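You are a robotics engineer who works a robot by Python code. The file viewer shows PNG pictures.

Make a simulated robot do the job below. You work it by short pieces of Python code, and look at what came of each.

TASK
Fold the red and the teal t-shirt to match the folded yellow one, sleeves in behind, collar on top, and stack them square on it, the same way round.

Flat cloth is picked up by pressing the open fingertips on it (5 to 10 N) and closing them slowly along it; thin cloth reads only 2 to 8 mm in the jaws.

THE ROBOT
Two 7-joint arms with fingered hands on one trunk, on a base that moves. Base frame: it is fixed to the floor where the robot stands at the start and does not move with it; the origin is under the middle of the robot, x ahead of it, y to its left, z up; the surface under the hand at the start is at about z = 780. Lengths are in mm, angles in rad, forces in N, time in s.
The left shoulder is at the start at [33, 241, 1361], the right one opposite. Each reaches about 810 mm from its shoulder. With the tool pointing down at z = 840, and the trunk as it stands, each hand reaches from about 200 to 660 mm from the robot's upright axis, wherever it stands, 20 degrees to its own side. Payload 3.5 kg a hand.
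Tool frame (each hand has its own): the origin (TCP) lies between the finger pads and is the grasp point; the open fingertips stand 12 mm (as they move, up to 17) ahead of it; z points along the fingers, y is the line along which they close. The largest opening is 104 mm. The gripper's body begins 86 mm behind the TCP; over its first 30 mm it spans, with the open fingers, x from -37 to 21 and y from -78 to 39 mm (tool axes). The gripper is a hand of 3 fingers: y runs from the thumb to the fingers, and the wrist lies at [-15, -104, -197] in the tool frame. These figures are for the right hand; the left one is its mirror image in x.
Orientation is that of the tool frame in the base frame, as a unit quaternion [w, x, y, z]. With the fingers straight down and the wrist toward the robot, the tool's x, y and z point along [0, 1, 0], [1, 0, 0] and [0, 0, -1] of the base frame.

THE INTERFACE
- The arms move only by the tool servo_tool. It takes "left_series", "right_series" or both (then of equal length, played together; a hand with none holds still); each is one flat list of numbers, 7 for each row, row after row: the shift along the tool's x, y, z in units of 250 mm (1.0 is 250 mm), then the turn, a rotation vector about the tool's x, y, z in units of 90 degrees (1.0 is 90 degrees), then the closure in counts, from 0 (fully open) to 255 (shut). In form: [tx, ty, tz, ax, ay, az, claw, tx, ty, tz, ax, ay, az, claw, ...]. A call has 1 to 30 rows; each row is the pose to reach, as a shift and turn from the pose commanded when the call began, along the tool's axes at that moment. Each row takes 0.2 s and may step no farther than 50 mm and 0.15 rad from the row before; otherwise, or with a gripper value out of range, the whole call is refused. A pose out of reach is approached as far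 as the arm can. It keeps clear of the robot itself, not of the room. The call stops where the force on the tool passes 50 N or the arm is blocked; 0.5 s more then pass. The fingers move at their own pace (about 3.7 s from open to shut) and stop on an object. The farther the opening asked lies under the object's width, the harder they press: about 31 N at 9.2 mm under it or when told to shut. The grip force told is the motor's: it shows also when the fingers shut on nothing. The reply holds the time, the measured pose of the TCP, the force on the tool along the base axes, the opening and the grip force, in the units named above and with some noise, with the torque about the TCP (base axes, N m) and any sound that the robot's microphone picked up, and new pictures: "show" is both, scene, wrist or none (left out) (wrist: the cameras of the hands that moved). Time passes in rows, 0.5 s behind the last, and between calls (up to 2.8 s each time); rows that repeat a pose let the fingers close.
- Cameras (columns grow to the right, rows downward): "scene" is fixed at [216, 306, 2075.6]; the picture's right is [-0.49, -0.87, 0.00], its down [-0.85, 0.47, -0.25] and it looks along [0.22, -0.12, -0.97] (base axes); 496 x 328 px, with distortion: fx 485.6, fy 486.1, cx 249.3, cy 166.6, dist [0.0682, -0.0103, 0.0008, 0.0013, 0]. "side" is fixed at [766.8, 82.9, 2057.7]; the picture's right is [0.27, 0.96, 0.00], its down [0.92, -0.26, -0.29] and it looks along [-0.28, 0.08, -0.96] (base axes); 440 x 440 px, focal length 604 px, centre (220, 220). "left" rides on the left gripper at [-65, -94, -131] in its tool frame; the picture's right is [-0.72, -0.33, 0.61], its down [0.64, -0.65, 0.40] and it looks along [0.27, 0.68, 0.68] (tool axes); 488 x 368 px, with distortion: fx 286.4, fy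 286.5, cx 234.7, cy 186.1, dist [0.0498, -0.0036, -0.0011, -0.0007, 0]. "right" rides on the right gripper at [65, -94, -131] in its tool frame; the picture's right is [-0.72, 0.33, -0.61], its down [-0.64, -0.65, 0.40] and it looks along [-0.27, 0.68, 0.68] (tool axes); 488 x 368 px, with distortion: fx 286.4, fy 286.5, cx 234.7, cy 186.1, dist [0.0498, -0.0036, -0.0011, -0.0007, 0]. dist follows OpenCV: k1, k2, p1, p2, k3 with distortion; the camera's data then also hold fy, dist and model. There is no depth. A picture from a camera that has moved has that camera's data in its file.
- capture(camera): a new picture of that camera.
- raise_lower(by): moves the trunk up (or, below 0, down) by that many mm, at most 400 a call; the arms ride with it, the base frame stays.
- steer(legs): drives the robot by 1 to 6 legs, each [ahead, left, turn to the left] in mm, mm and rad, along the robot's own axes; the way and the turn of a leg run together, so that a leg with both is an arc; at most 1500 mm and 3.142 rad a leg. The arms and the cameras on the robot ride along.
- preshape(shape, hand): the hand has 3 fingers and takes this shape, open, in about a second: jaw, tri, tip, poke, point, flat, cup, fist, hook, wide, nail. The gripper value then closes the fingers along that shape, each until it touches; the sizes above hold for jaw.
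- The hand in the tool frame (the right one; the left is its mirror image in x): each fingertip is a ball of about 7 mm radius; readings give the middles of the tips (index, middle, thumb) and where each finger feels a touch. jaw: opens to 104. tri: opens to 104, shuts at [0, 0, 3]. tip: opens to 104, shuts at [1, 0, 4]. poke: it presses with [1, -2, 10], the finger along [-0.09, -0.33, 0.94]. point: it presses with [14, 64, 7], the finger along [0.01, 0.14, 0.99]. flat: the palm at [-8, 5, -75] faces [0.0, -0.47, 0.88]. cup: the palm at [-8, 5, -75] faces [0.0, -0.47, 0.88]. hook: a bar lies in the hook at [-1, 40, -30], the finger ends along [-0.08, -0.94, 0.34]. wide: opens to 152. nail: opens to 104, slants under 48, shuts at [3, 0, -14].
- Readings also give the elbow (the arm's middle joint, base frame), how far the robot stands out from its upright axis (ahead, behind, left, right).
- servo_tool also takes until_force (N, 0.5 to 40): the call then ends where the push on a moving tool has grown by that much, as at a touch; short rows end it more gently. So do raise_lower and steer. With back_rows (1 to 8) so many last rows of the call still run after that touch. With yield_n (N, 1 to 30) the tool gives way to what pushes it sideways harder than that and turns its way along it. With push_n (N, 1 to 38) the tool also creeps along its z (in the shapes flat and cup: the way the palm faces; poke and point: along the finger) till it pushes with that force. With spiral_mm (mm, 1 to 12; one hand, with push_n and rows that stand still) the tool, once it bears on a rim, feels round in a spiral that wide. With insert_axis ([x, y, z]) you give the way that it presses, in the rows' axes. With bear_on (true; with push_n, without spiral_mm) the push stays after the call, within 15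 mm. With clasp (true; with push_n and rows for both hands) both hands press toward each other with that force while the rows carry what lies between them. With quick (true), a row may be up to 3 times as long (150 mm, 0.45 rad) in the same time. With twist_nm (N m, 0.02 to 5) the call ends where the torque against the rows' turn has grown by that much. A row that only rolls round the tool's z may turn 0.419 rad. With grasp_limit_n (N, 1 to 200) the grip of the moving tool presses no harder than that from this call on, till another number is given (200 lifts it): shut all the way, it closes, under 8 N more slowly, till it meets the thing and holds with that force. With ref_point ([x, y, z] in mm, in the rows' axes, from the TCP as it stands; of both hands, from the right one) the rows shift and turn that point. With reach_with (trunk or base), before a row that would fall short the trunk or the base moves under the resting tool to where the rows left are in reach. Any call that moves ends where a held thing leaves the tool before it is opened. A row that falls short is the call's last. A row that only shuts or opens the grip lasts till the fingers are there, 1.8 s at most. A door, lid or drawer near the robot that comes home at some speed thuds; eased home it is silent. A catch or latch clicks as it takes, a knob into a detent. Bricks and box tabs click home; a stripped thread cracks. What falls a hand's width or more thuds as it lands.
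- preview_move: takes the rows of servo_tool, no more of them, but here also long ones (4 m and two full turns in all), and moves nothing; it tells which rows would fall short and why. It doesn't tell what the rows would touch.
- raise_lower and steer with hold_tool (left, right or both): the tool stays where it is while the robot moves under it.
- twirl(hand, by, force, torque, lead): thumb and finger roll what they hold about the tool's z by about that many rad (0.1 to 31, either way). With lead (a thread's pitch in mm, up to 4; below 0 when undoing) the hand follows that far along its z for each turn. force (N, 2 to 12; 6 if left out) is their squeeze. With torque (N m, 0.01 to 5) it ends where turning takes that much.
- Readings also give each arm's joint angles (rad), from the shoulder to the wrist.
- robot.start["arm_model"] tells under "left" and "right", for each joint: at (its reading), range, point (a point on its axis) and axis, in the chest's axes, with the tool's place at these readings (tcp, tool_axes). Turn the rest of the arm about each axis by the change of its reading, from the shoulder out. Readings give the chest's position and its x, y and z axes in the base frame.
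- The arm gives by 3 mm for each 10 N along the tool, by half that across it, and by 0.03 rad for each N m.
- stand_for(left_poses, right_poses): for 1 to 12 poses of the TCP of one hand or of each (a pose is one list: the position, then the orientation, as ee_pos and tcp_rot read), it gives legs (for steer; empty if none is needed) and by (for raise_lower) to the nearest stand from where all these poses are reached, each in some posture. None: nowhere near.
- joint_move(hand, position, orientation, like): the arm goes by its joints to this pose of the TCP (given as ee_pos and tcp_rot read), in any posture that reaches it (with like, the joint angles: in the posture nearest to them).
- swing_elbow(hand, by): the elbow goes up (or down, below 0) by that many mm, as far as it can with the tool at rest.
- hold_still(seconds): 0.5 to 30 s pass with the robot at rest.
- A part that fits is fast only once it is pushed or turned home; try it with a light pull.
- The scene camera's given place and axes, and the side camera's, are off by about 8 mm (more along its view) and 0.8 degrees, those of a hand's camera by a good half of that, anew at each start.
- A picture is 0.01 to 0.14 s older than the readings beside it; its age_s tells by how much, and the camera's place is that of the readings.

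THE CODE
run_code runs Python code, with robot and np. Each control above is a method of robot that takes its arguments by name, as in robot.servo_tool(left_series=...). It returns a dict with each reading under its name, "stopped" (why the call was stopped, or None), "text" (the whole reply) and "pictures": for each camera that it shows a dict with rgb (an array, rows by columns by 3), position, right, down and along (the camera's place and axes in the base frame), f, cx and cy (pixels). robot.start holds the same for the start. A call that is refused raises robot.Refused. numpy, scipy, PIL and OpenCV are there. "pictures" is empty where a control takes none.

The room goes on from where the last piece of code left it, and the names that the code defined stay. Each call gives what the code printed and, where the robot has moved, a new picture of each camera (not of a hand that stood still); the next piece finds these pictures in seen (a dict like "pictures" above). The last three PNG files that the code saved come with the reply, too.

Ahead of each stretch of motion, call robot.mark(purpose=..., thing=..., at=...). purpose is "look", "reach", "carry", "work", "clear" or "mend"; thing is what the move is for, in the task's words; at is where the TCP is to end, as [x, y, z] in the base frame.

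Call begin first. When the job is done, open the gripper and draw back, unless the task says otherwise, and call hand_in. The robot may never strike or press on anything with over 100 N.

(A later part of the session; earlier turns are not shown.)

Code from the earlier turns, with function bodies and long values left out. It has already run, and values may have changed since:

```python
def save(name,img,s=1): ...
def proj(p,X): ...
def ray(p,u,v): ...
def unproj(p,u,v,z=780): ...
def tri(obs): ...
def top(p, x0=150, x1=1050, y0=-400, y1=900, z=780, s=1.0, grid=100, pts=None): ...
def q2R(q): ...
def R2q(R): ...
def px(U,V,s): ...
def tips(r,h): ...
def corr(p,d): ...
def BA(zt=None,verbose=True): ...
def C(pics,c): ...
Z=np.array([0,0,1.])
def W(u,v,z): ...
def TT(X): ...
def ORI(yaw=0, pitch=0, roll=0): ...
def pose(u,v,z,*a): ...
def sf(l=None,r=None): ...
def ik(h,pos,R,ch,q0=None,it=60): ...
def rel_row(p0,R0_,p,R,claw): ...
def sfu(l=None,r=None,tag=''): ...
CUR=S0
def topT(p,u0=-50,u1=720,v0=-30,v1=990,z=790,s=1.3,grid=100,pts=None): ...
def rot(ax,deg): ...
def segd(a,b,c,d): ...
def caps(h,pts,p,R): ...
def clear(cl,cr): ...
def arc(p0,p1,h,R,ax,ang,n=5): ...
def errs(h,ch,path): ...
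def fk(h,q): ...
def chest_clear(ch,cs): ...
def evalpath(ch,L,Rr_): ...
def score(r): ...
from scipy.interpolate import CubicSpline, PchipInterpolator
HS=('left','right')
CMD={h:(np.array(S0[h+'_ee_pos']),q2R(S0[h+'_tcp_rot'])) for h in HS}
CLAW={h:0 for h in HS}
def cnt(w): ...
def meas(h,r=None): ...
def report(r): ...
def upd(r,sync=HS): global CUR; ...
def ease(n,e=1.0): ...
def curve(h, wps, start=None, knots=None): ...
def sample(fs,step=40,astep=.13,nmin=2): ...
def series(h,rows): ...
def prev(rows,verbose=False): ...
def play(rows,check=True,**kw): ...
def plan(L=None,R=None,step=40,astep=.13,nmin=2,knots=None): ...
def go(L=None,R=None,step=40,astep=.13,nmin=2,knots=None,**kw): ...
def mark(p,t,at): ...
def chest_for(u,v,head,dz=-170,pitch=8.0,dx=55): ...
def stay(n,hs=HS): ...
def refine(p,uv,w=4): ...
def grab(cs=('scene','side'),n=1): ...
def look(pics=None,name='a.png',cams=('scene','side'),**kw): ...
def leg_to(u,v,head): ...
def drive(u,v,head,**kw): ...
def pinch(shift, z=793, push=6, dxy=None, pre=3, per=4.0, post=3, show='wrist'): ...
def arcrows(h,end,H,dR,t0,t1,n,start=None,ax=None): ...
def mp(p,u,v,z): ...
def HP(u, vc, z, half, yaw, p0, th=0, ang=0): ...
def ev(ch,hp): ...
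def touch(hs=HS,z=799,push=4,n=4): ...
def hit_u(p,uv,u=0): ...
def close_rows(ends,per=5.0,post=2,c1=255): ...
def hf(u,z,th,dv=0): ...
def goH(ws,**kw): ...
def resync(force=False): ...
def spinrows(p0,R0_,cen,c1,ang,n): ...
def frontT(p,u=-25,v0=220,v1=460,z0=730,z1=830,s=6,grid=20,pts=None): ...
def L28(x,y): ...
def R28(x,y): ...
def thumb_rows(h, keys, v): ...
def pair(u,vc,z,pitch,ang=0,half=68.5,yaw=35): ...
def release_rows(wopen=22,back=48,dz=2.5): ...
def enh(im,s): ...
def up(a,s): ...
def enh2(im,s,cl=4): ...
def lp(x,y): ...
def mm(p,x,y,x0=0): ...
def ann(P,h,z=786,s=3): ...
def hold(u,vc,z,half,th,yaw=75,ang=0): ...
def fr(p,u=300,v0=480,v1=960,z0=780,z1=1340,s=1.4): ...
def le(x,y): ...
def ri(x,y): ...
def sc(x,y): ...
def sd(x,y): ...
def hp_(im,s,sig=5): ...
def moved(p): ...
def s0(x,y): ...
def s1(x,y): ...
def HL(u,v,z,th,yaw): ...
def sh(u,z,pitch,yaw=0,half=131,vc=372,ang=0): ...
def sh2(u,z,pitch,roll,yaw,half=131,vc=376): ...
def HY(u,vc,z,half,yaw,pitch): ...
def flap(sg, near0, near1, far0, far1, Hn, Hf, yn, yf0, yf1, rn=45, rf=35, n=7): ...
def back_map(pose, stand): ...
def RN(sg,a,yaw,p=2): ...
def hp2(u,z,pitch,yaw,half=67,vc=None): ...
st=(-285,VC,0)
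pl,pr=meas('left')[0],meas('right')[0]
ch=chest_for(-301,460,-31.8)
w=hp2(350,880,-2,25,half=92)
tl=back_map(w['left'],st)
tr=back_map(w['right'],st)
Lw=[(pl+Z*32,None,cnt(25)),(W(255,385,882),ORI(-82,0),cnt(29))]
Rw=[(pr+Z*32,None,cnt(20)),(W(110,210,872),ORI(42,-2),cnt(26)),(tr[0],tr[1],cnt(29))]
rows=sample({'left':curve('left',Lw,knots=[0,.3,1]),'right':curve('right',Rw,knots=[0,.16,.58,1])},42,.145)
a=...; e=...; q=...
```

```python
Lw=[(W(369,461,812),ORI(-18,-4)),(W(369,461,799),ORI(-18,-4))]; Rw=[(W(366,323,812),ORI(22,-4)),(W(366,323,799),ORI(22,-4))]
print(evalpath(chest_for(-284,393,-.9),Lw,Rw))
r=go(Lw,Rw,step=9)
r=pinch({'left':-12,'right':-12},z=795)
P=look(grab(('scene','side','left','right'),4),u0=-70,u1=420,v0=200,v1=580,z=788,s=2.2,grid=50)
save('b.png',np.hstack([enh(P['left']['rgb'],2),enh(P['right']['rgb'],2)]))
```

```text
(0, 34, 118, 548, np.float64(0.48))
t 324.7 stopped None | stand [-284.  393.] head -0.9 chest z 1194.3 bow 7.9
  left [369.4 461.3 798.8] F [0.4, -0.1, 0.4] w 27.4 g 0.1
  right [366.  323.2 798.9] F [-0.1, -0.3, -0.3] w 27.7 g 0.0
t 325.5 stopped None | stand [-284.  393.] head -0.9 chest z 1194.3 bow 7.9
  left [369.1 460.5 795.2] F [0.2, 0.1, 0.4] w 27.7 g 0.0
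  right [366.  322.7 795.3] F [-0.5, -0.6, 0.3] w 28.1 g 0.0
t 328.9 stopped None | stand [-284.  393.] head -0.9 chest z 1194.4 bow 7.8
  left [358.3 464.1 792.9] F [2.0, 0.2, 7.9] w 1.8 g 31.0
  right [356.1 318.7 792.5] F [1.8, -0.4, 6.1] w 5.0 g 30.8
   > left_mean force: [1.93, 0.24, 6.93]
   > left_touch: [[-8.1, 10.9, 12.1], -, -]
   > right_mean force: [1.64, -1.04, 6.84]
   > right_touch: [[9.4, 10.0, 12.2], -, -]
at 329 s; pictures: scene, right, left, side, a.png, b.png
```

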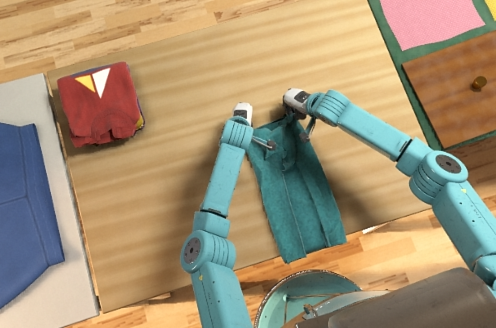

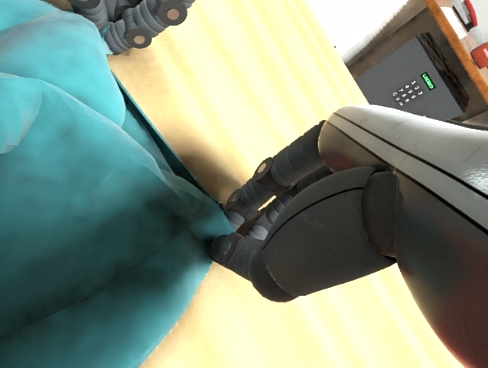

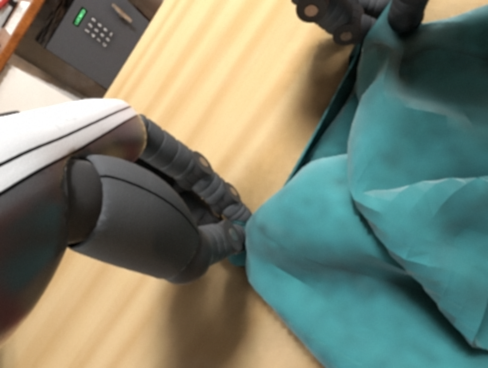

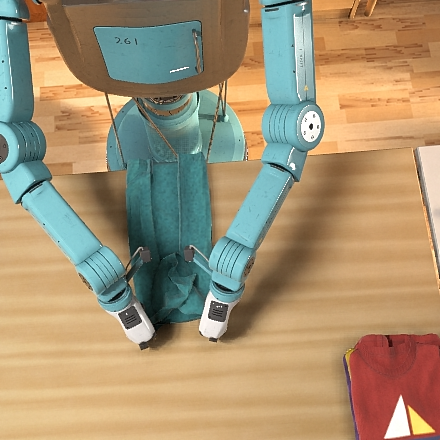

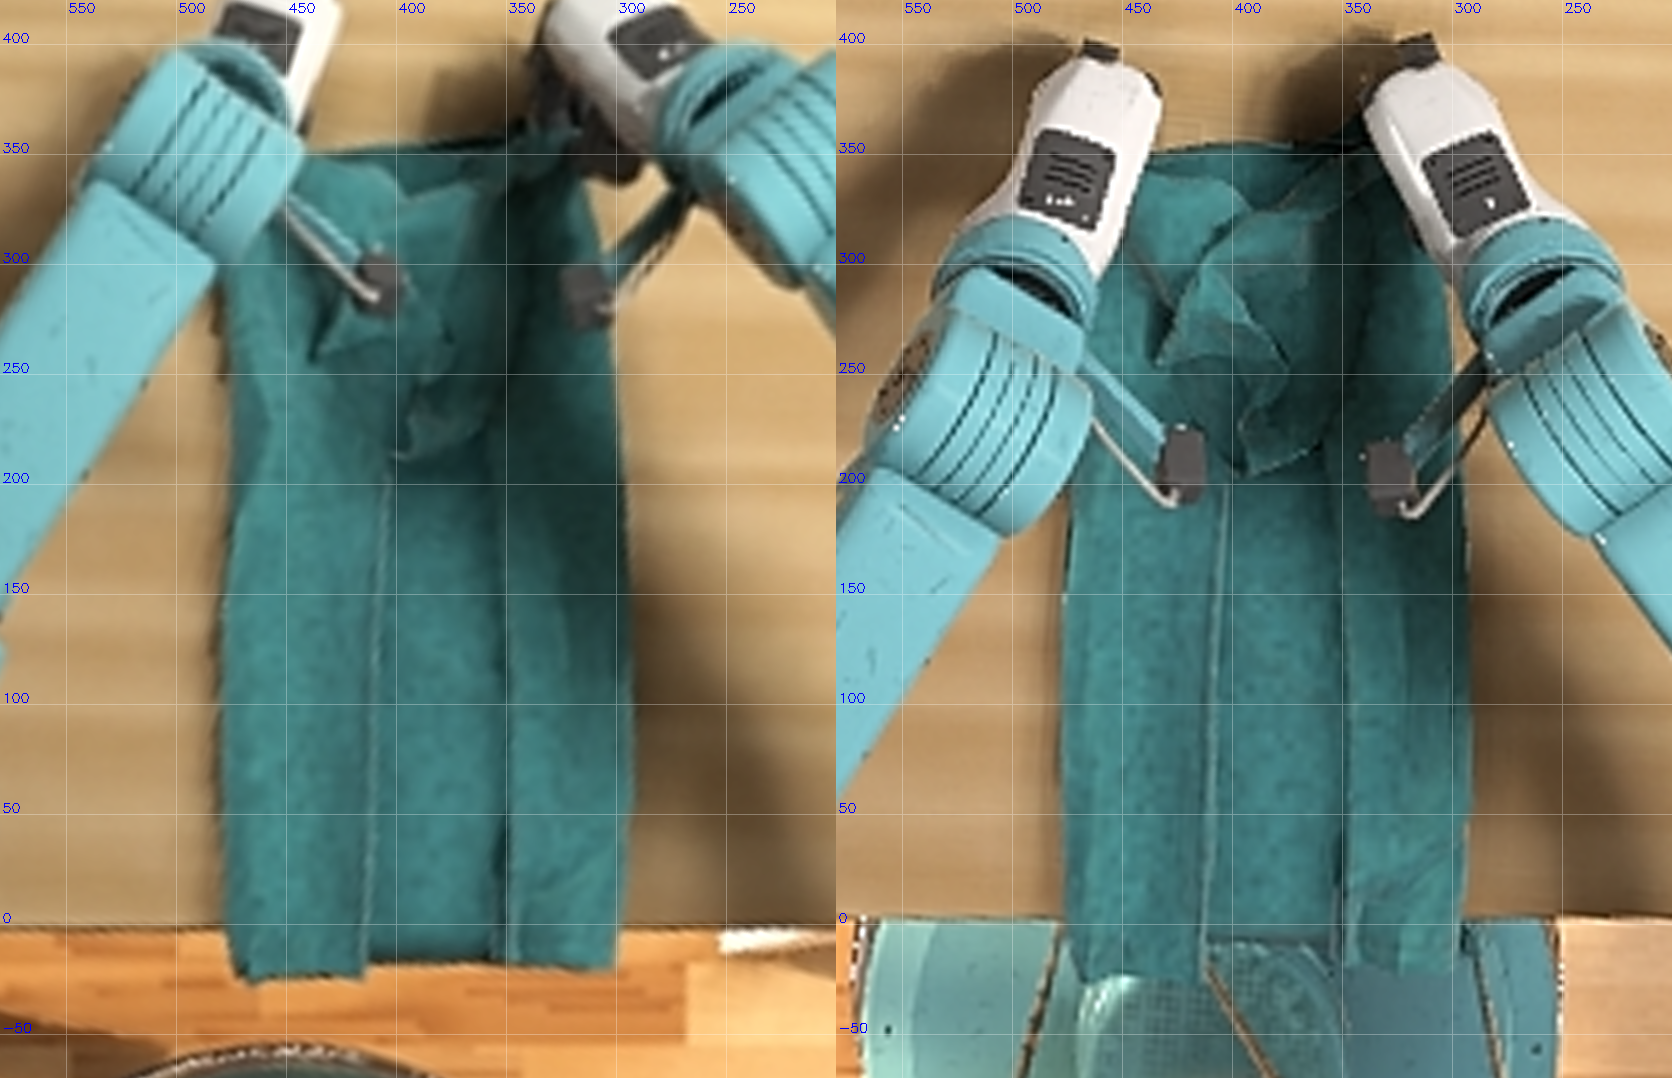

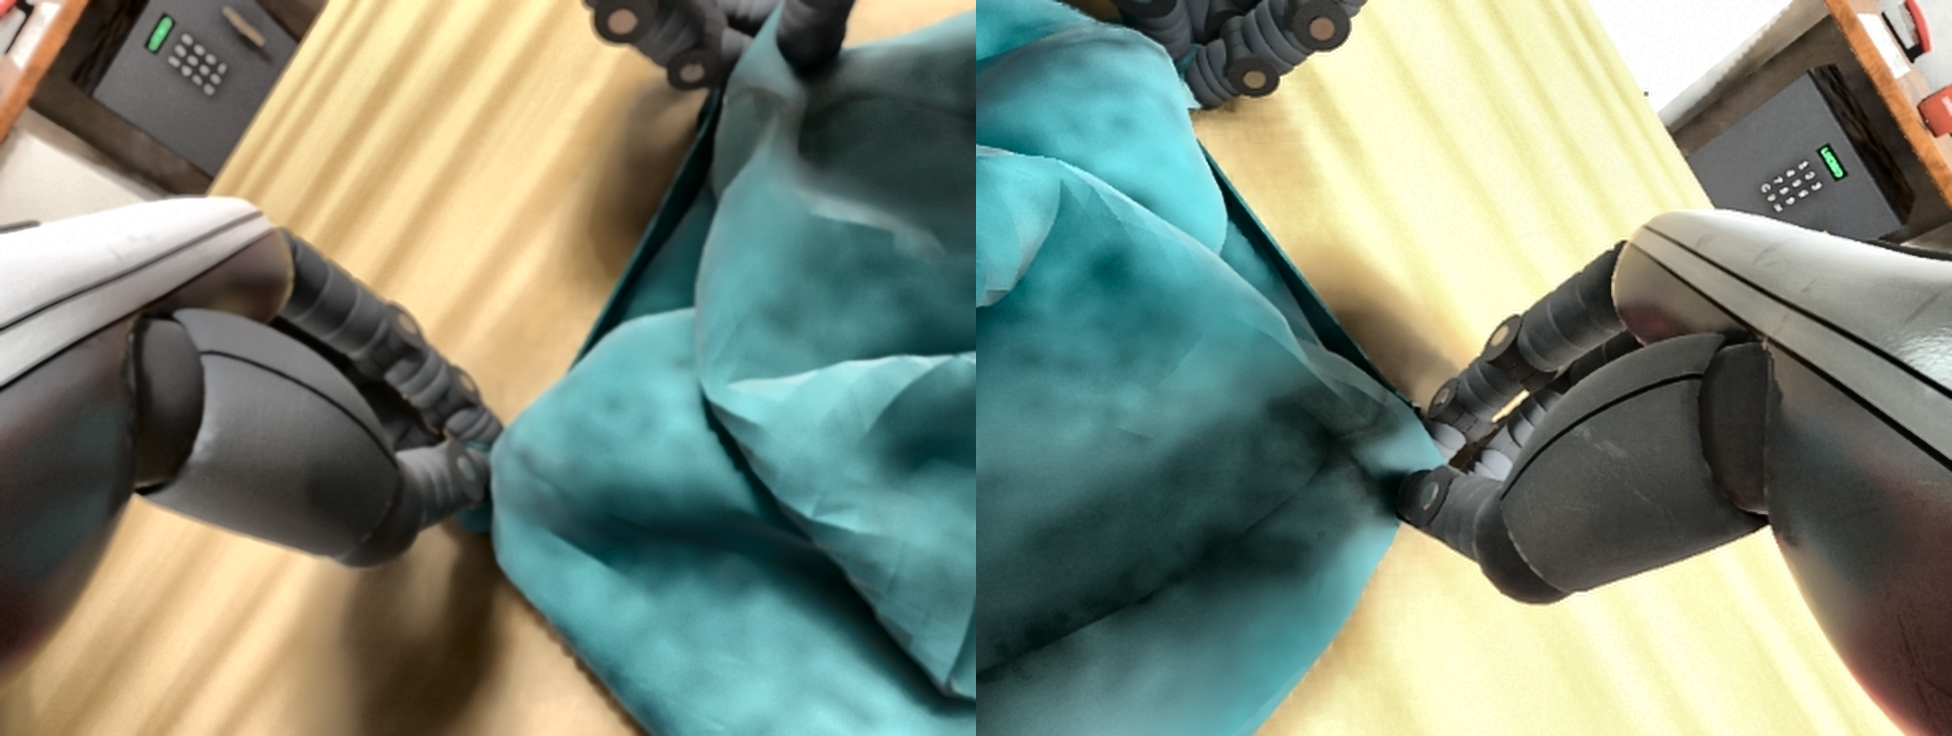

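```python
VC=389
ws=[hp2(349,818,-1,22,72,391),hp2(310,880,9,25,71,390),hp2(243,928,24,29,71,390)]
rows=plan([w['left'] for w in ws],[w['right'] for w in ws],step=26); print(len(rows['left']))
if prev(rows,True):
    mark('work','teal t-shirt, fold collar half onto the hem',W(-14,460,812))
    r=play(rows,check=False,show='wrist')
    Pm=grab(('left','right'),2)
    save('b.png',np.hstack([enh(Pm['left']['rgb'],2),enh(Pm['right']['rgb'],2)]))
    if min(r['left_grasp_force'],r['right_grasp_force'])>20 and not r['stopped']:
        r=drive(-405,VC,0)
    P=look(grab(('scene','side','left','right'),4),u0=-70,u1=420,v0=200,v1=580,z=788,s=2.2,grid=50)
    save('c.png',np.hstack([enh(P['left']['rgb'],2),enh(P['right']['rgb'],2)]))
```

```text
10
PREVIEW every row is in reach
left fingertips at the last pose, as now bent (base frame): [[492.0, 121.0, 926.0], [497.0, 139.0, 925.0], [488.0, 135.0, 925.0]]
right fingertips at the last pose, as now bent (base frame): [[468.0, 2.0, 926.0], [473.0, -17.0, 926.0], [456.0, -7.0, 922.0]]
t 331.5 stopped None | stand [-284.  393.] head -0.9 chest z 1194.1 bow 7.9
  left [242.4 462.4 925.4] F [-0.3, -1.3, -1.4] w 0.0 g 30.6
  right [241.7 319.  926.2] F [0.7, 0.4, -0.1] w 2.5 g 31.2
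t 333.6 stopped None | stand [-405.  387.] head -0.0 chest z 1194.1 bow 7.9
  left [122.2 465.6 925.5] F [-0.1, -1.3, -1.2] w 0.0 g 30.5
  right [123.1 322.2 925.4] F [0.8, 0.4, -0.2] w 2.5 g 31.2
at 334 s; pictures: scene, right, left, side, b.png, a.png, c.png
```

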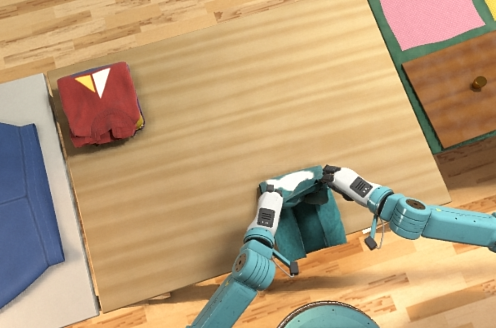

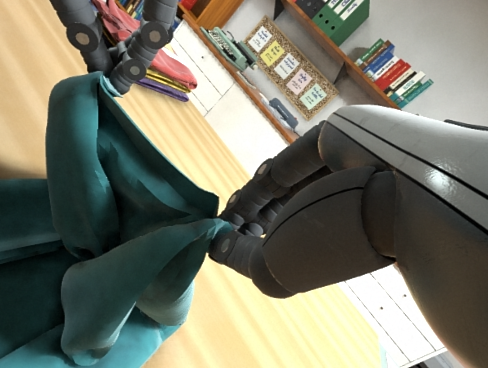

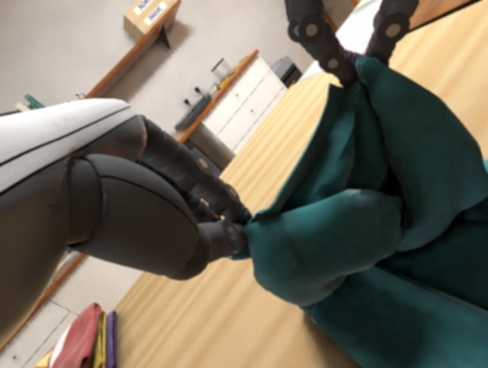

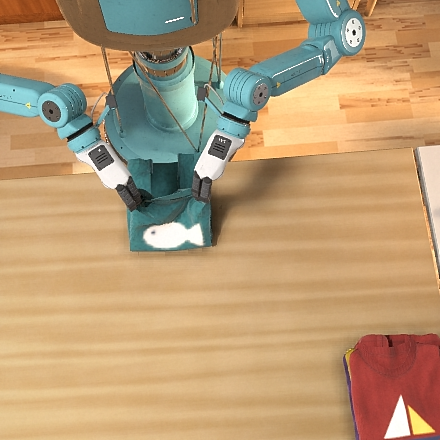

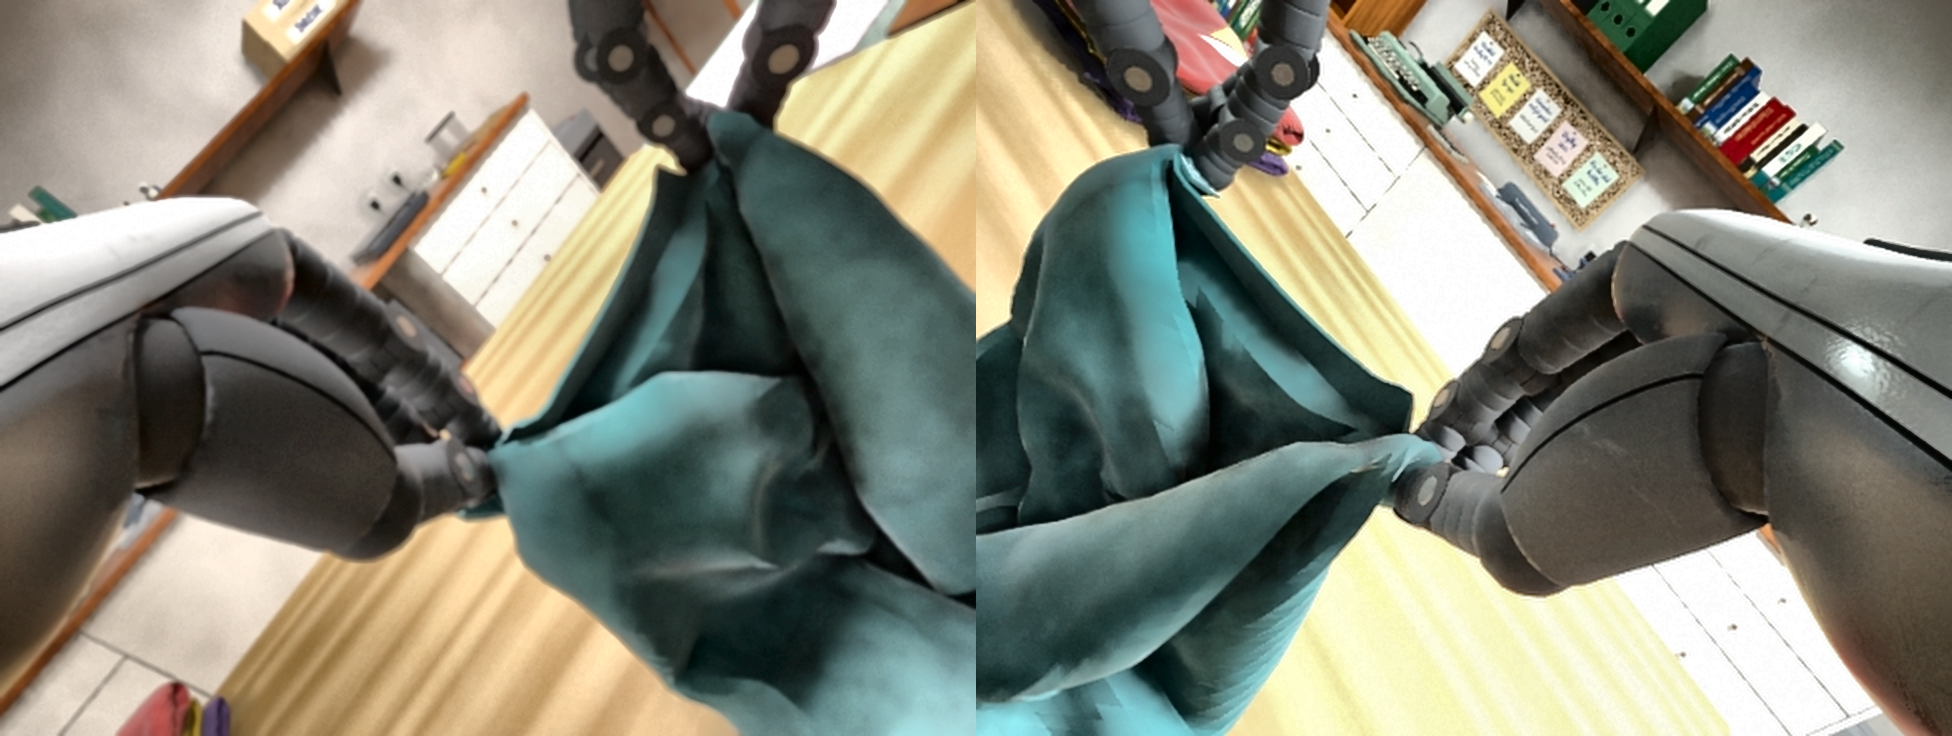

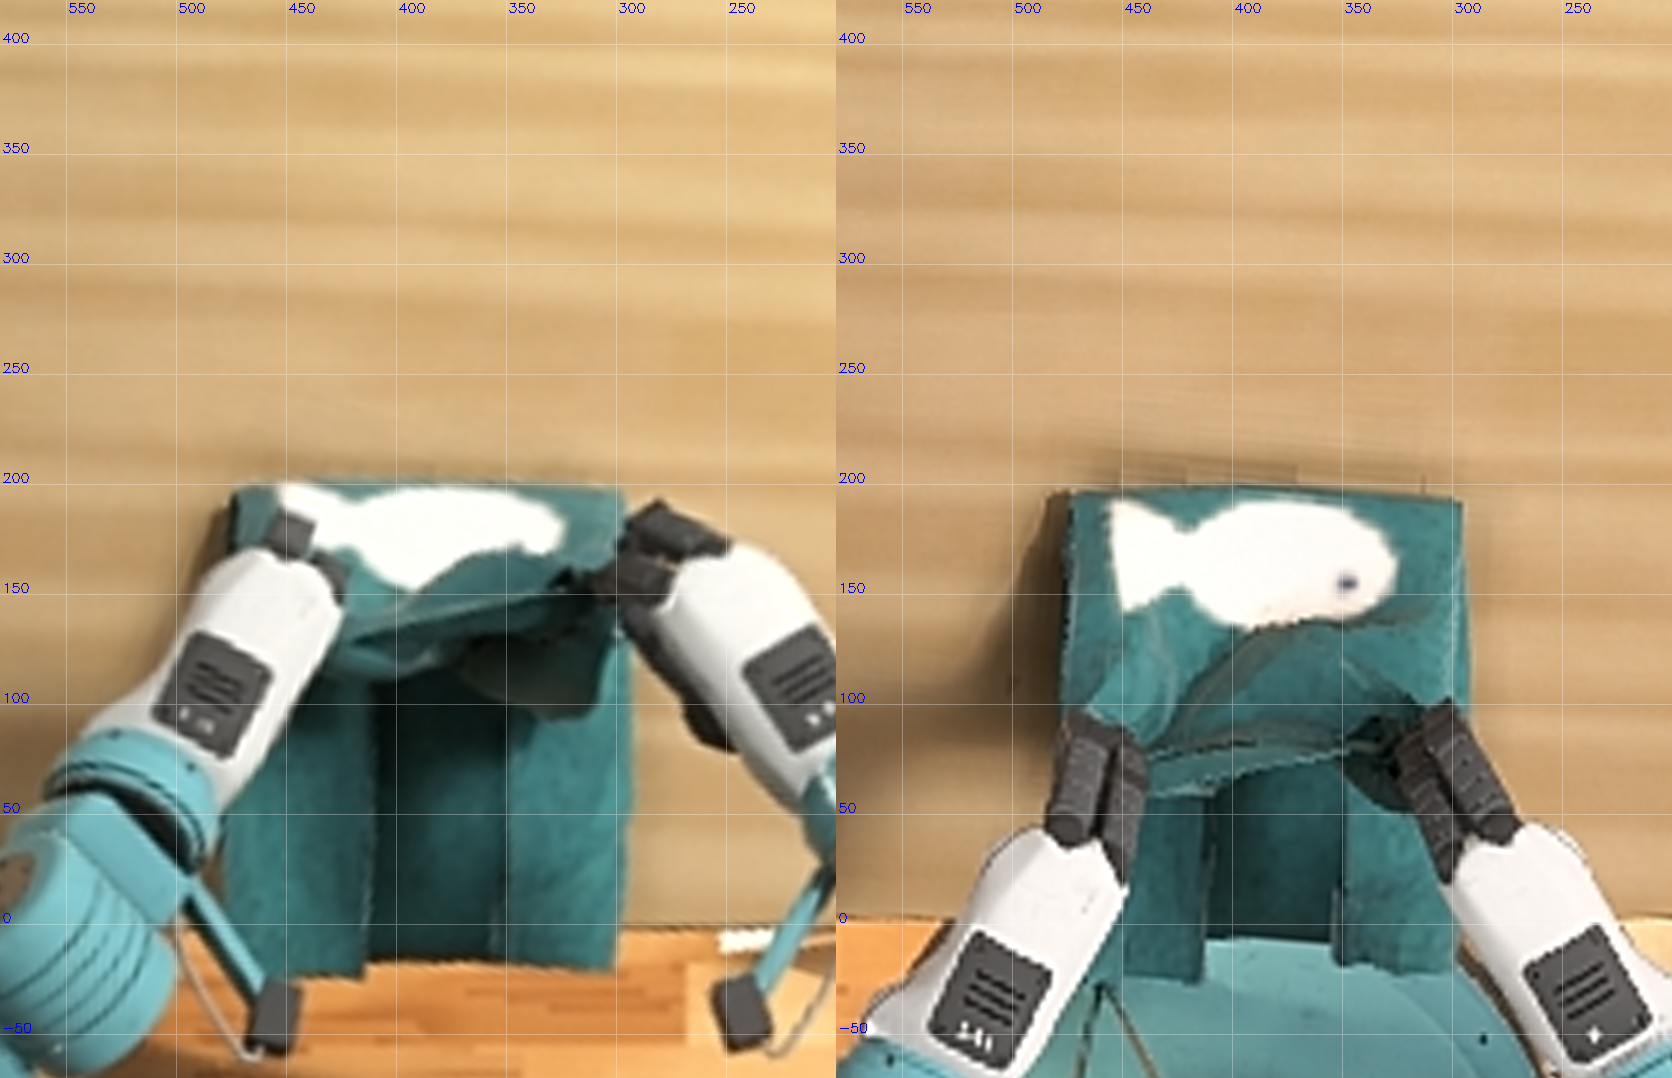

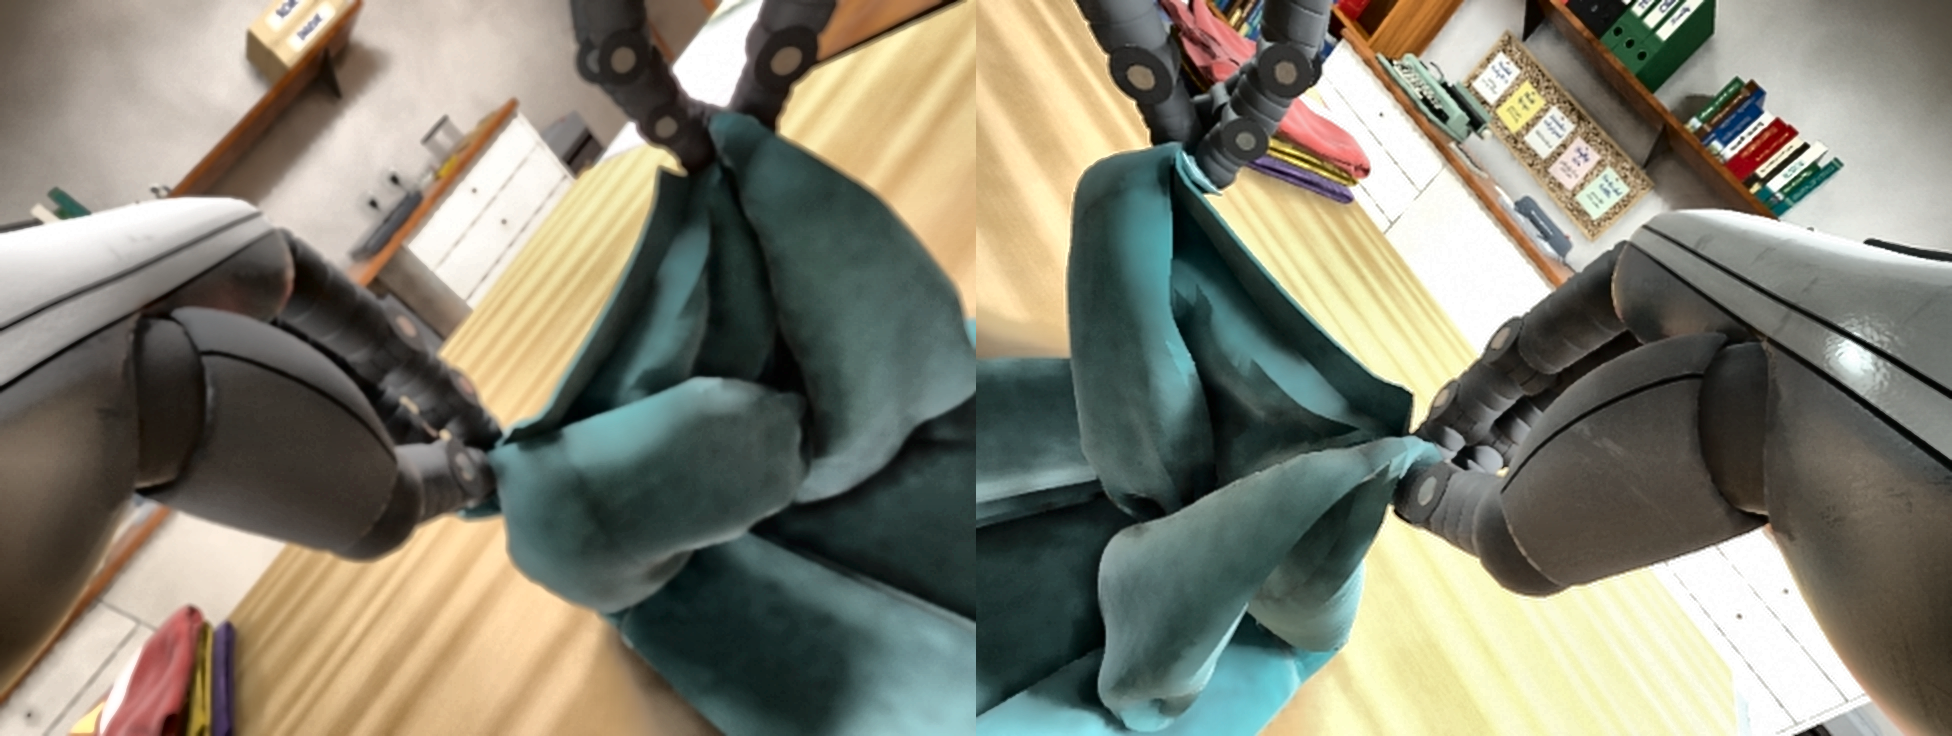

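```python
ws=[hp2(68,890,38,32,71,391),hp2(20,845,51,34,71,389),hp2(-12,816,58,35,71,388)]
rows=plan([w['left'] for w in ws],[w['right'] for w in ws],step=22); print(len(rows['left']))
if prev(rows,True):
    r=play(rows,check=False,show='wrist')
    P=look(grab(('scene','side','left','right'),4),u0=-90,u1=230,v0=240,v1=540,z=795,s=3,grid=20)
    save('c.png',np.hstack([enh(P['left']['rgb'],2),enh(P['right']['rgb'],2)]))
```

```text
11
PREVIEW every row is in reach
left fingertips at the last pose, as now bent (base frame): [[240.0, 166.0, 822.0], [247.0, 183.0, 816.0], [239.0, 178.0, 816.0]]
right fingertips at the last pose, as now bent (base frame): [[216.0, 47.0, 822.0], [222.0, 33.0, 821.0], [209.0, 40.0, 811.0]]
t 336.4 stopped None | stand [-405.  387.] head -0.0 chest z 1194.0 bow 7.9
  left [-12.8 458.7 816.3] F [0.1, -1.3, -0.5] w 0.0 g 30.9
  right [-12.7 316.5 816. ] F [0.7, -0.5, -0.2] w 2.2 g 31.1
at 337 s; pictures: scene, right, left, side, a.png, c.png
```

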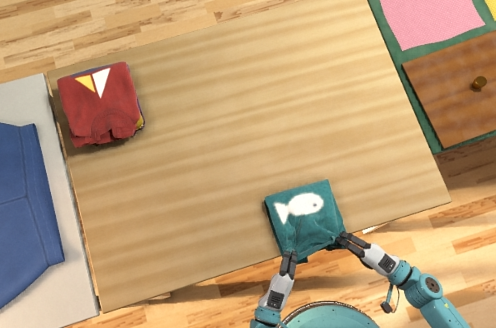

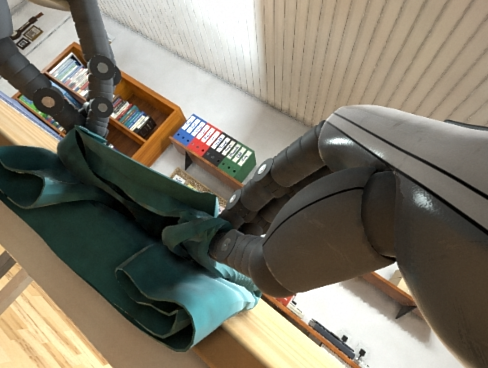

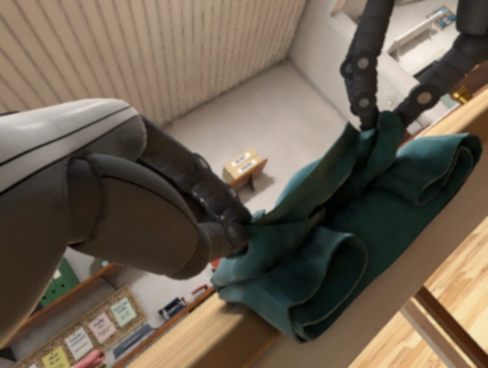

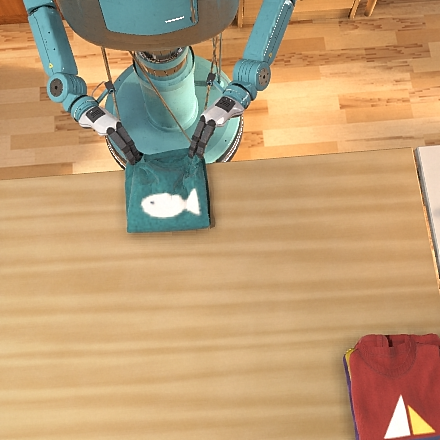

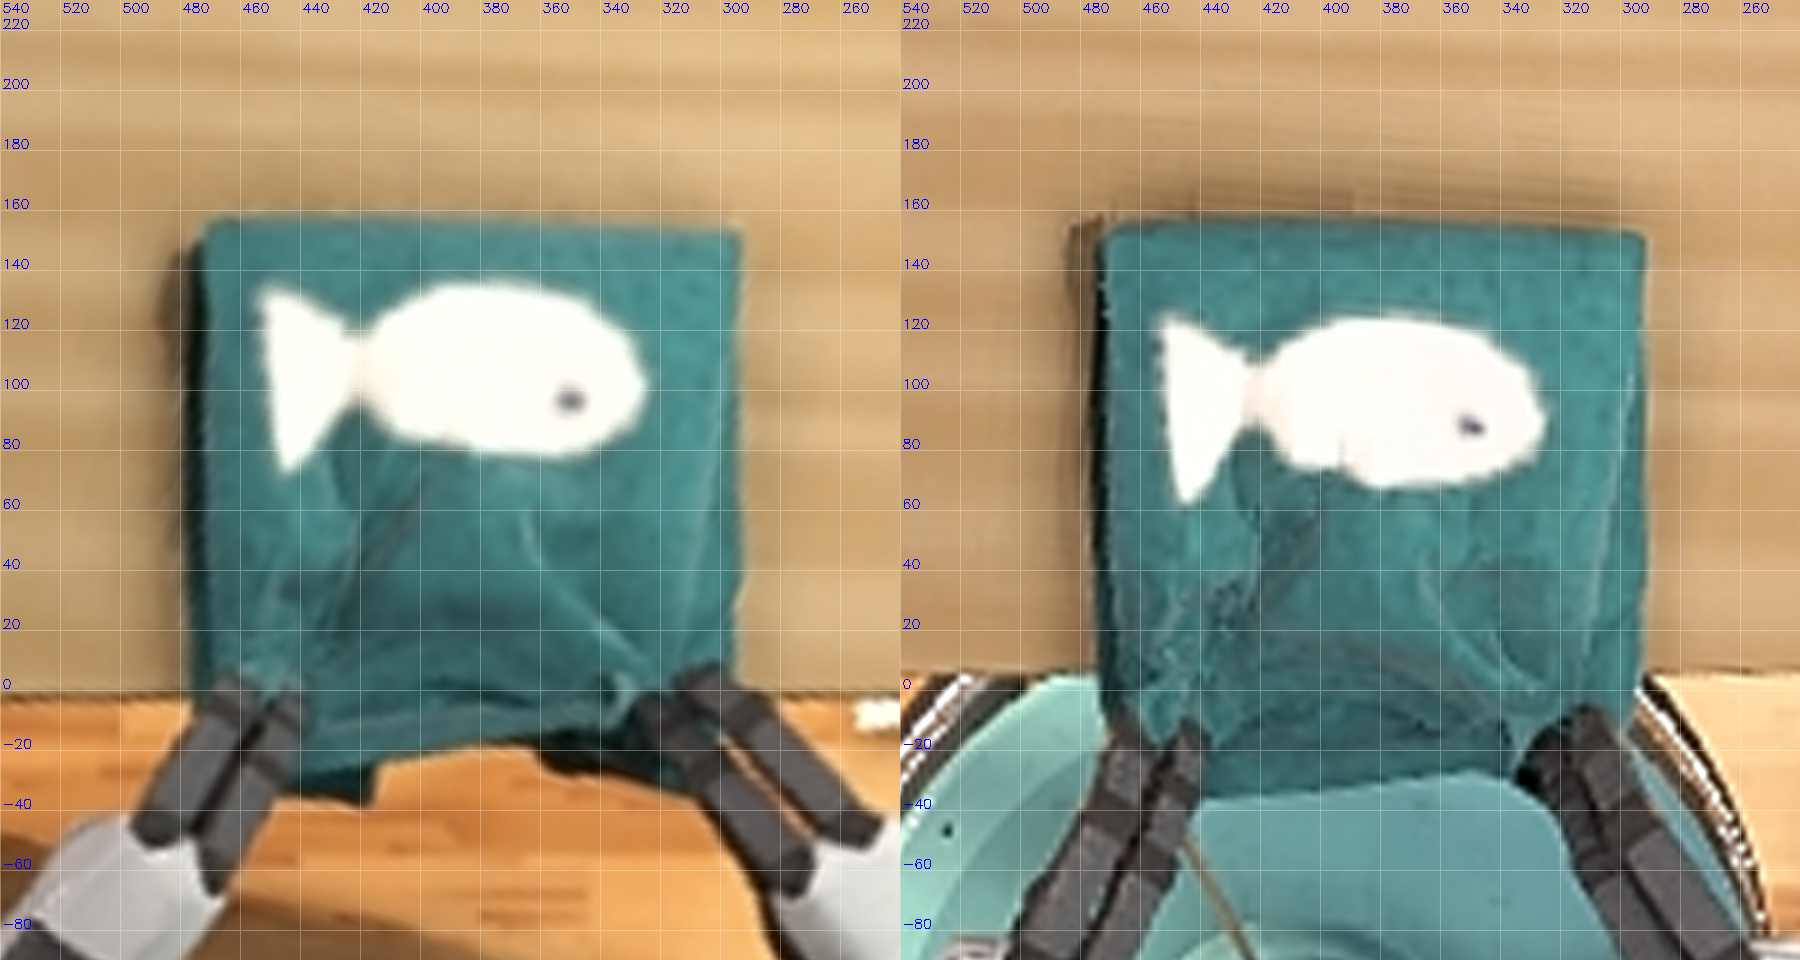

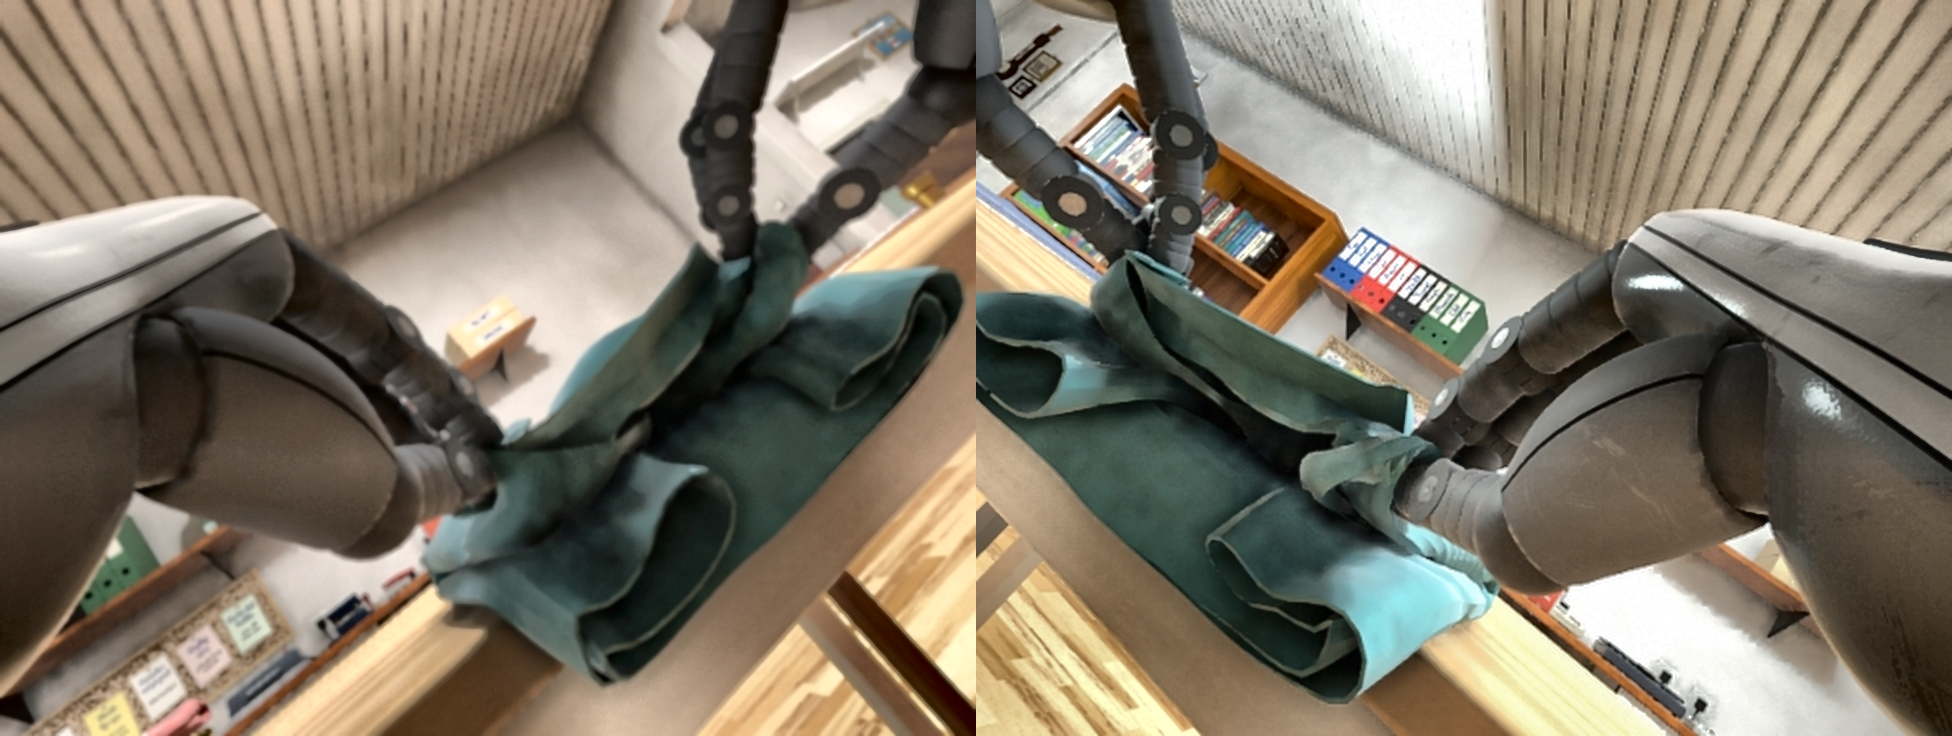

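```python
Lc,Rc,Sc,Sd=[C(P,c) for c in('left','right','scene','side')]
def l2(x,y): return (Lc,*px(x,y,2))
def r2(x,y): return (Rc,*px(x-976,y,2))
def sm(x,y): return mp(Sc,230-y/3,540-x/3,795)
for nm,o in [('R flap inner end',[l2(838,408),r2(1208,543)]),('R outer',[l2(960,275),r2(1358,695)]),('L flap inner',[l2(730,500),r2(1035,415),sm(373,805)]),('R collar tip',[l2(695,247),r2(1412,392)]),('L outer',[l2(600,685),sm(195,800)])]:
    X,e=tri(o); print(nm,TT(X).round(),e)
save('a.png',np.vstack([frontT(Lc,u=-30,v0=270,v1=500,z0=735,z1=845,s=5),frontT(Rc,u=-30,v0=270,v1=500,z0=735,z1=845,s=5)]))
for h in HS: print(h,[TT(t).round() for t in tips(CUR,h)])
```

```text
R flap inner end [-22. 356. 764.] [array([0.6, 0.4]), array([ 0.6, -0.6])]
R outer [-35. 298. 770.] [array([5.5, 2.8]), array([ 4.9, -6.9])]
L flap inner [-37. 413. 766.] [array([7.9, 4.2]), array([ 6.8, -4.7]), array([-0.4, -0. ])]
R collar tip [-10. 342. 833.] [array([0.4, 0.6]), array([ 0.5, -0.7])]
L outer [-36. 471. 760.] [array([-2.1,  2.3]), array([ 0.5, -0.1])]
left [array([ -8., 448., 823.]), array([ -4., 466., 816.]), array([-12., 460., 816.])]
right [array([ -8., 326., 822.]), array([ -2., 314., 821.]), array([-15., 318., 812.])]
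at 337 s; pictures: a.png
```

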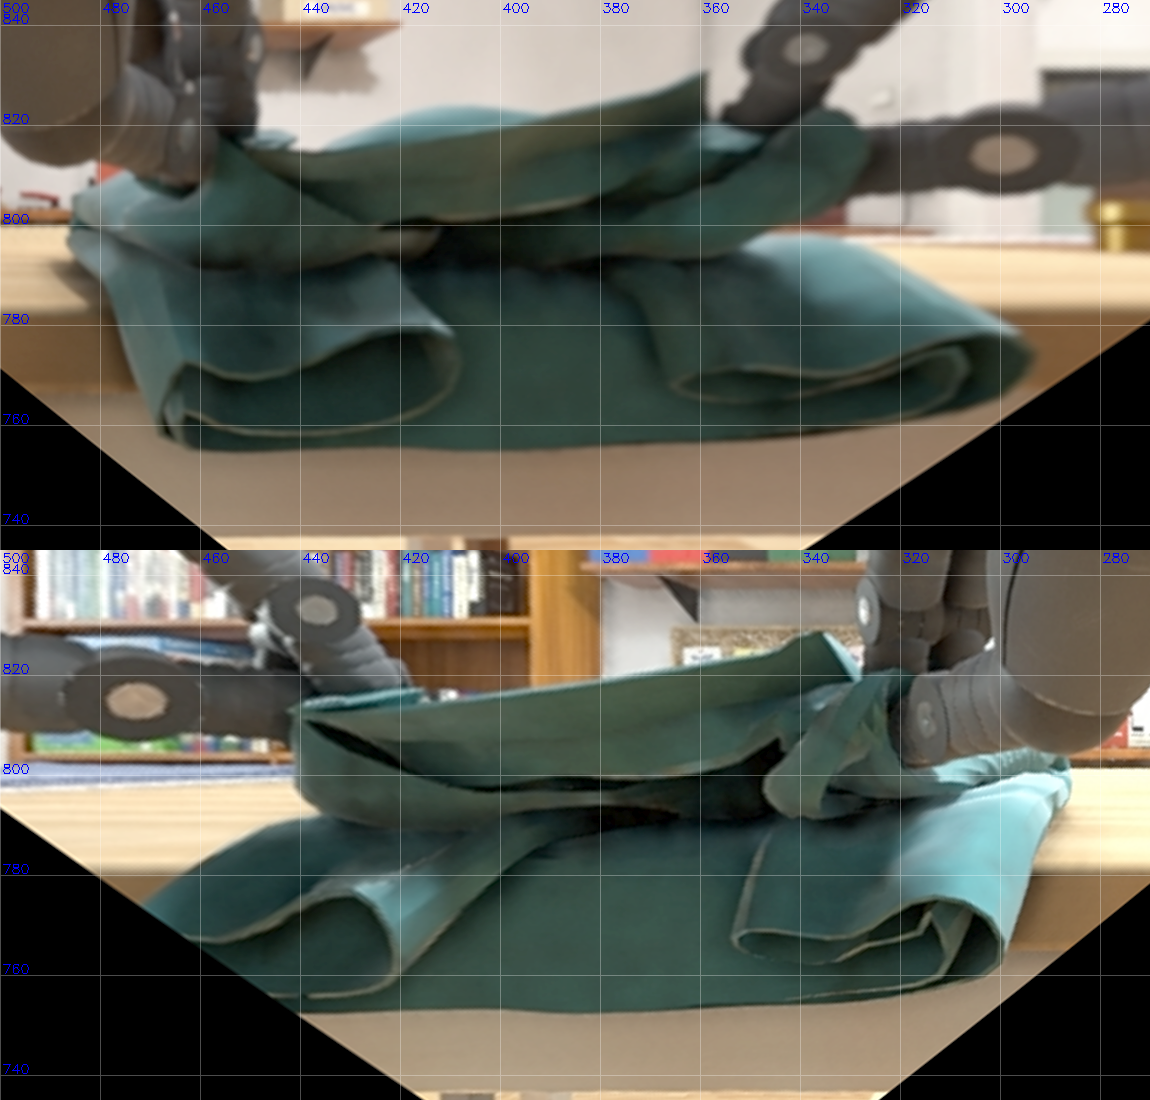

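```python
def thumb3(h,keys):
    # keys: (rows,u,dv outward,z,opening) of the thumb tip's centre
    sg=1 if h=='left' else -1
    p,R=CMD[h]; w0=104*(1-CLAW[h]/255)
    t0=TT(p+R@np.array([0,-(w0/2+7),3]))
    ks=np.cumsum([0]+[k[0] for k in keys])
    f=PchipInterpolator(ks,np.array([list(t0)]+[[k[1],VC+sg*k[2],k[3]] for k in keys])); ws=[w0]+[k[4] for k in keys]
    return [(W(*f(i))-R@np.array([0,-(np.interp(i,ks,ws)/2+7),3]),R,cnt(np.interp(i,ks,ws))) for i in range(1,ks[-1]+1)]
VC=388
r=goH([hp2(-20,822,58,35,72,388),hp2(-28,818,58,35,72,388)],step=7,show='wrist')
P=look(grab(('scene','side','left','right'),4),u0=-90,u1=230,v0=240,v1=540,z=795,s=3,grid=20)
save('b.png',np.vstack([frontT(C(P,c),u=-30,v0=270,v1=500,z0=735,z1=845,s=5) for c in HS]))
```

```text
t 338.0 stopped None | stand [-405.  387.] head -0.0 chest z 1194.0 bow 7.9
  left [-28.6 459.8 818.5] F [0.3, -2.0, -1.0] w 0.0 g 30.9
  right [-28.9 316.  818.1] F [1.0, -0.8, -0.6] w 2.2 g 31.2
at 338 s; pictures: scene, right, left, side, a.png, b.png
```

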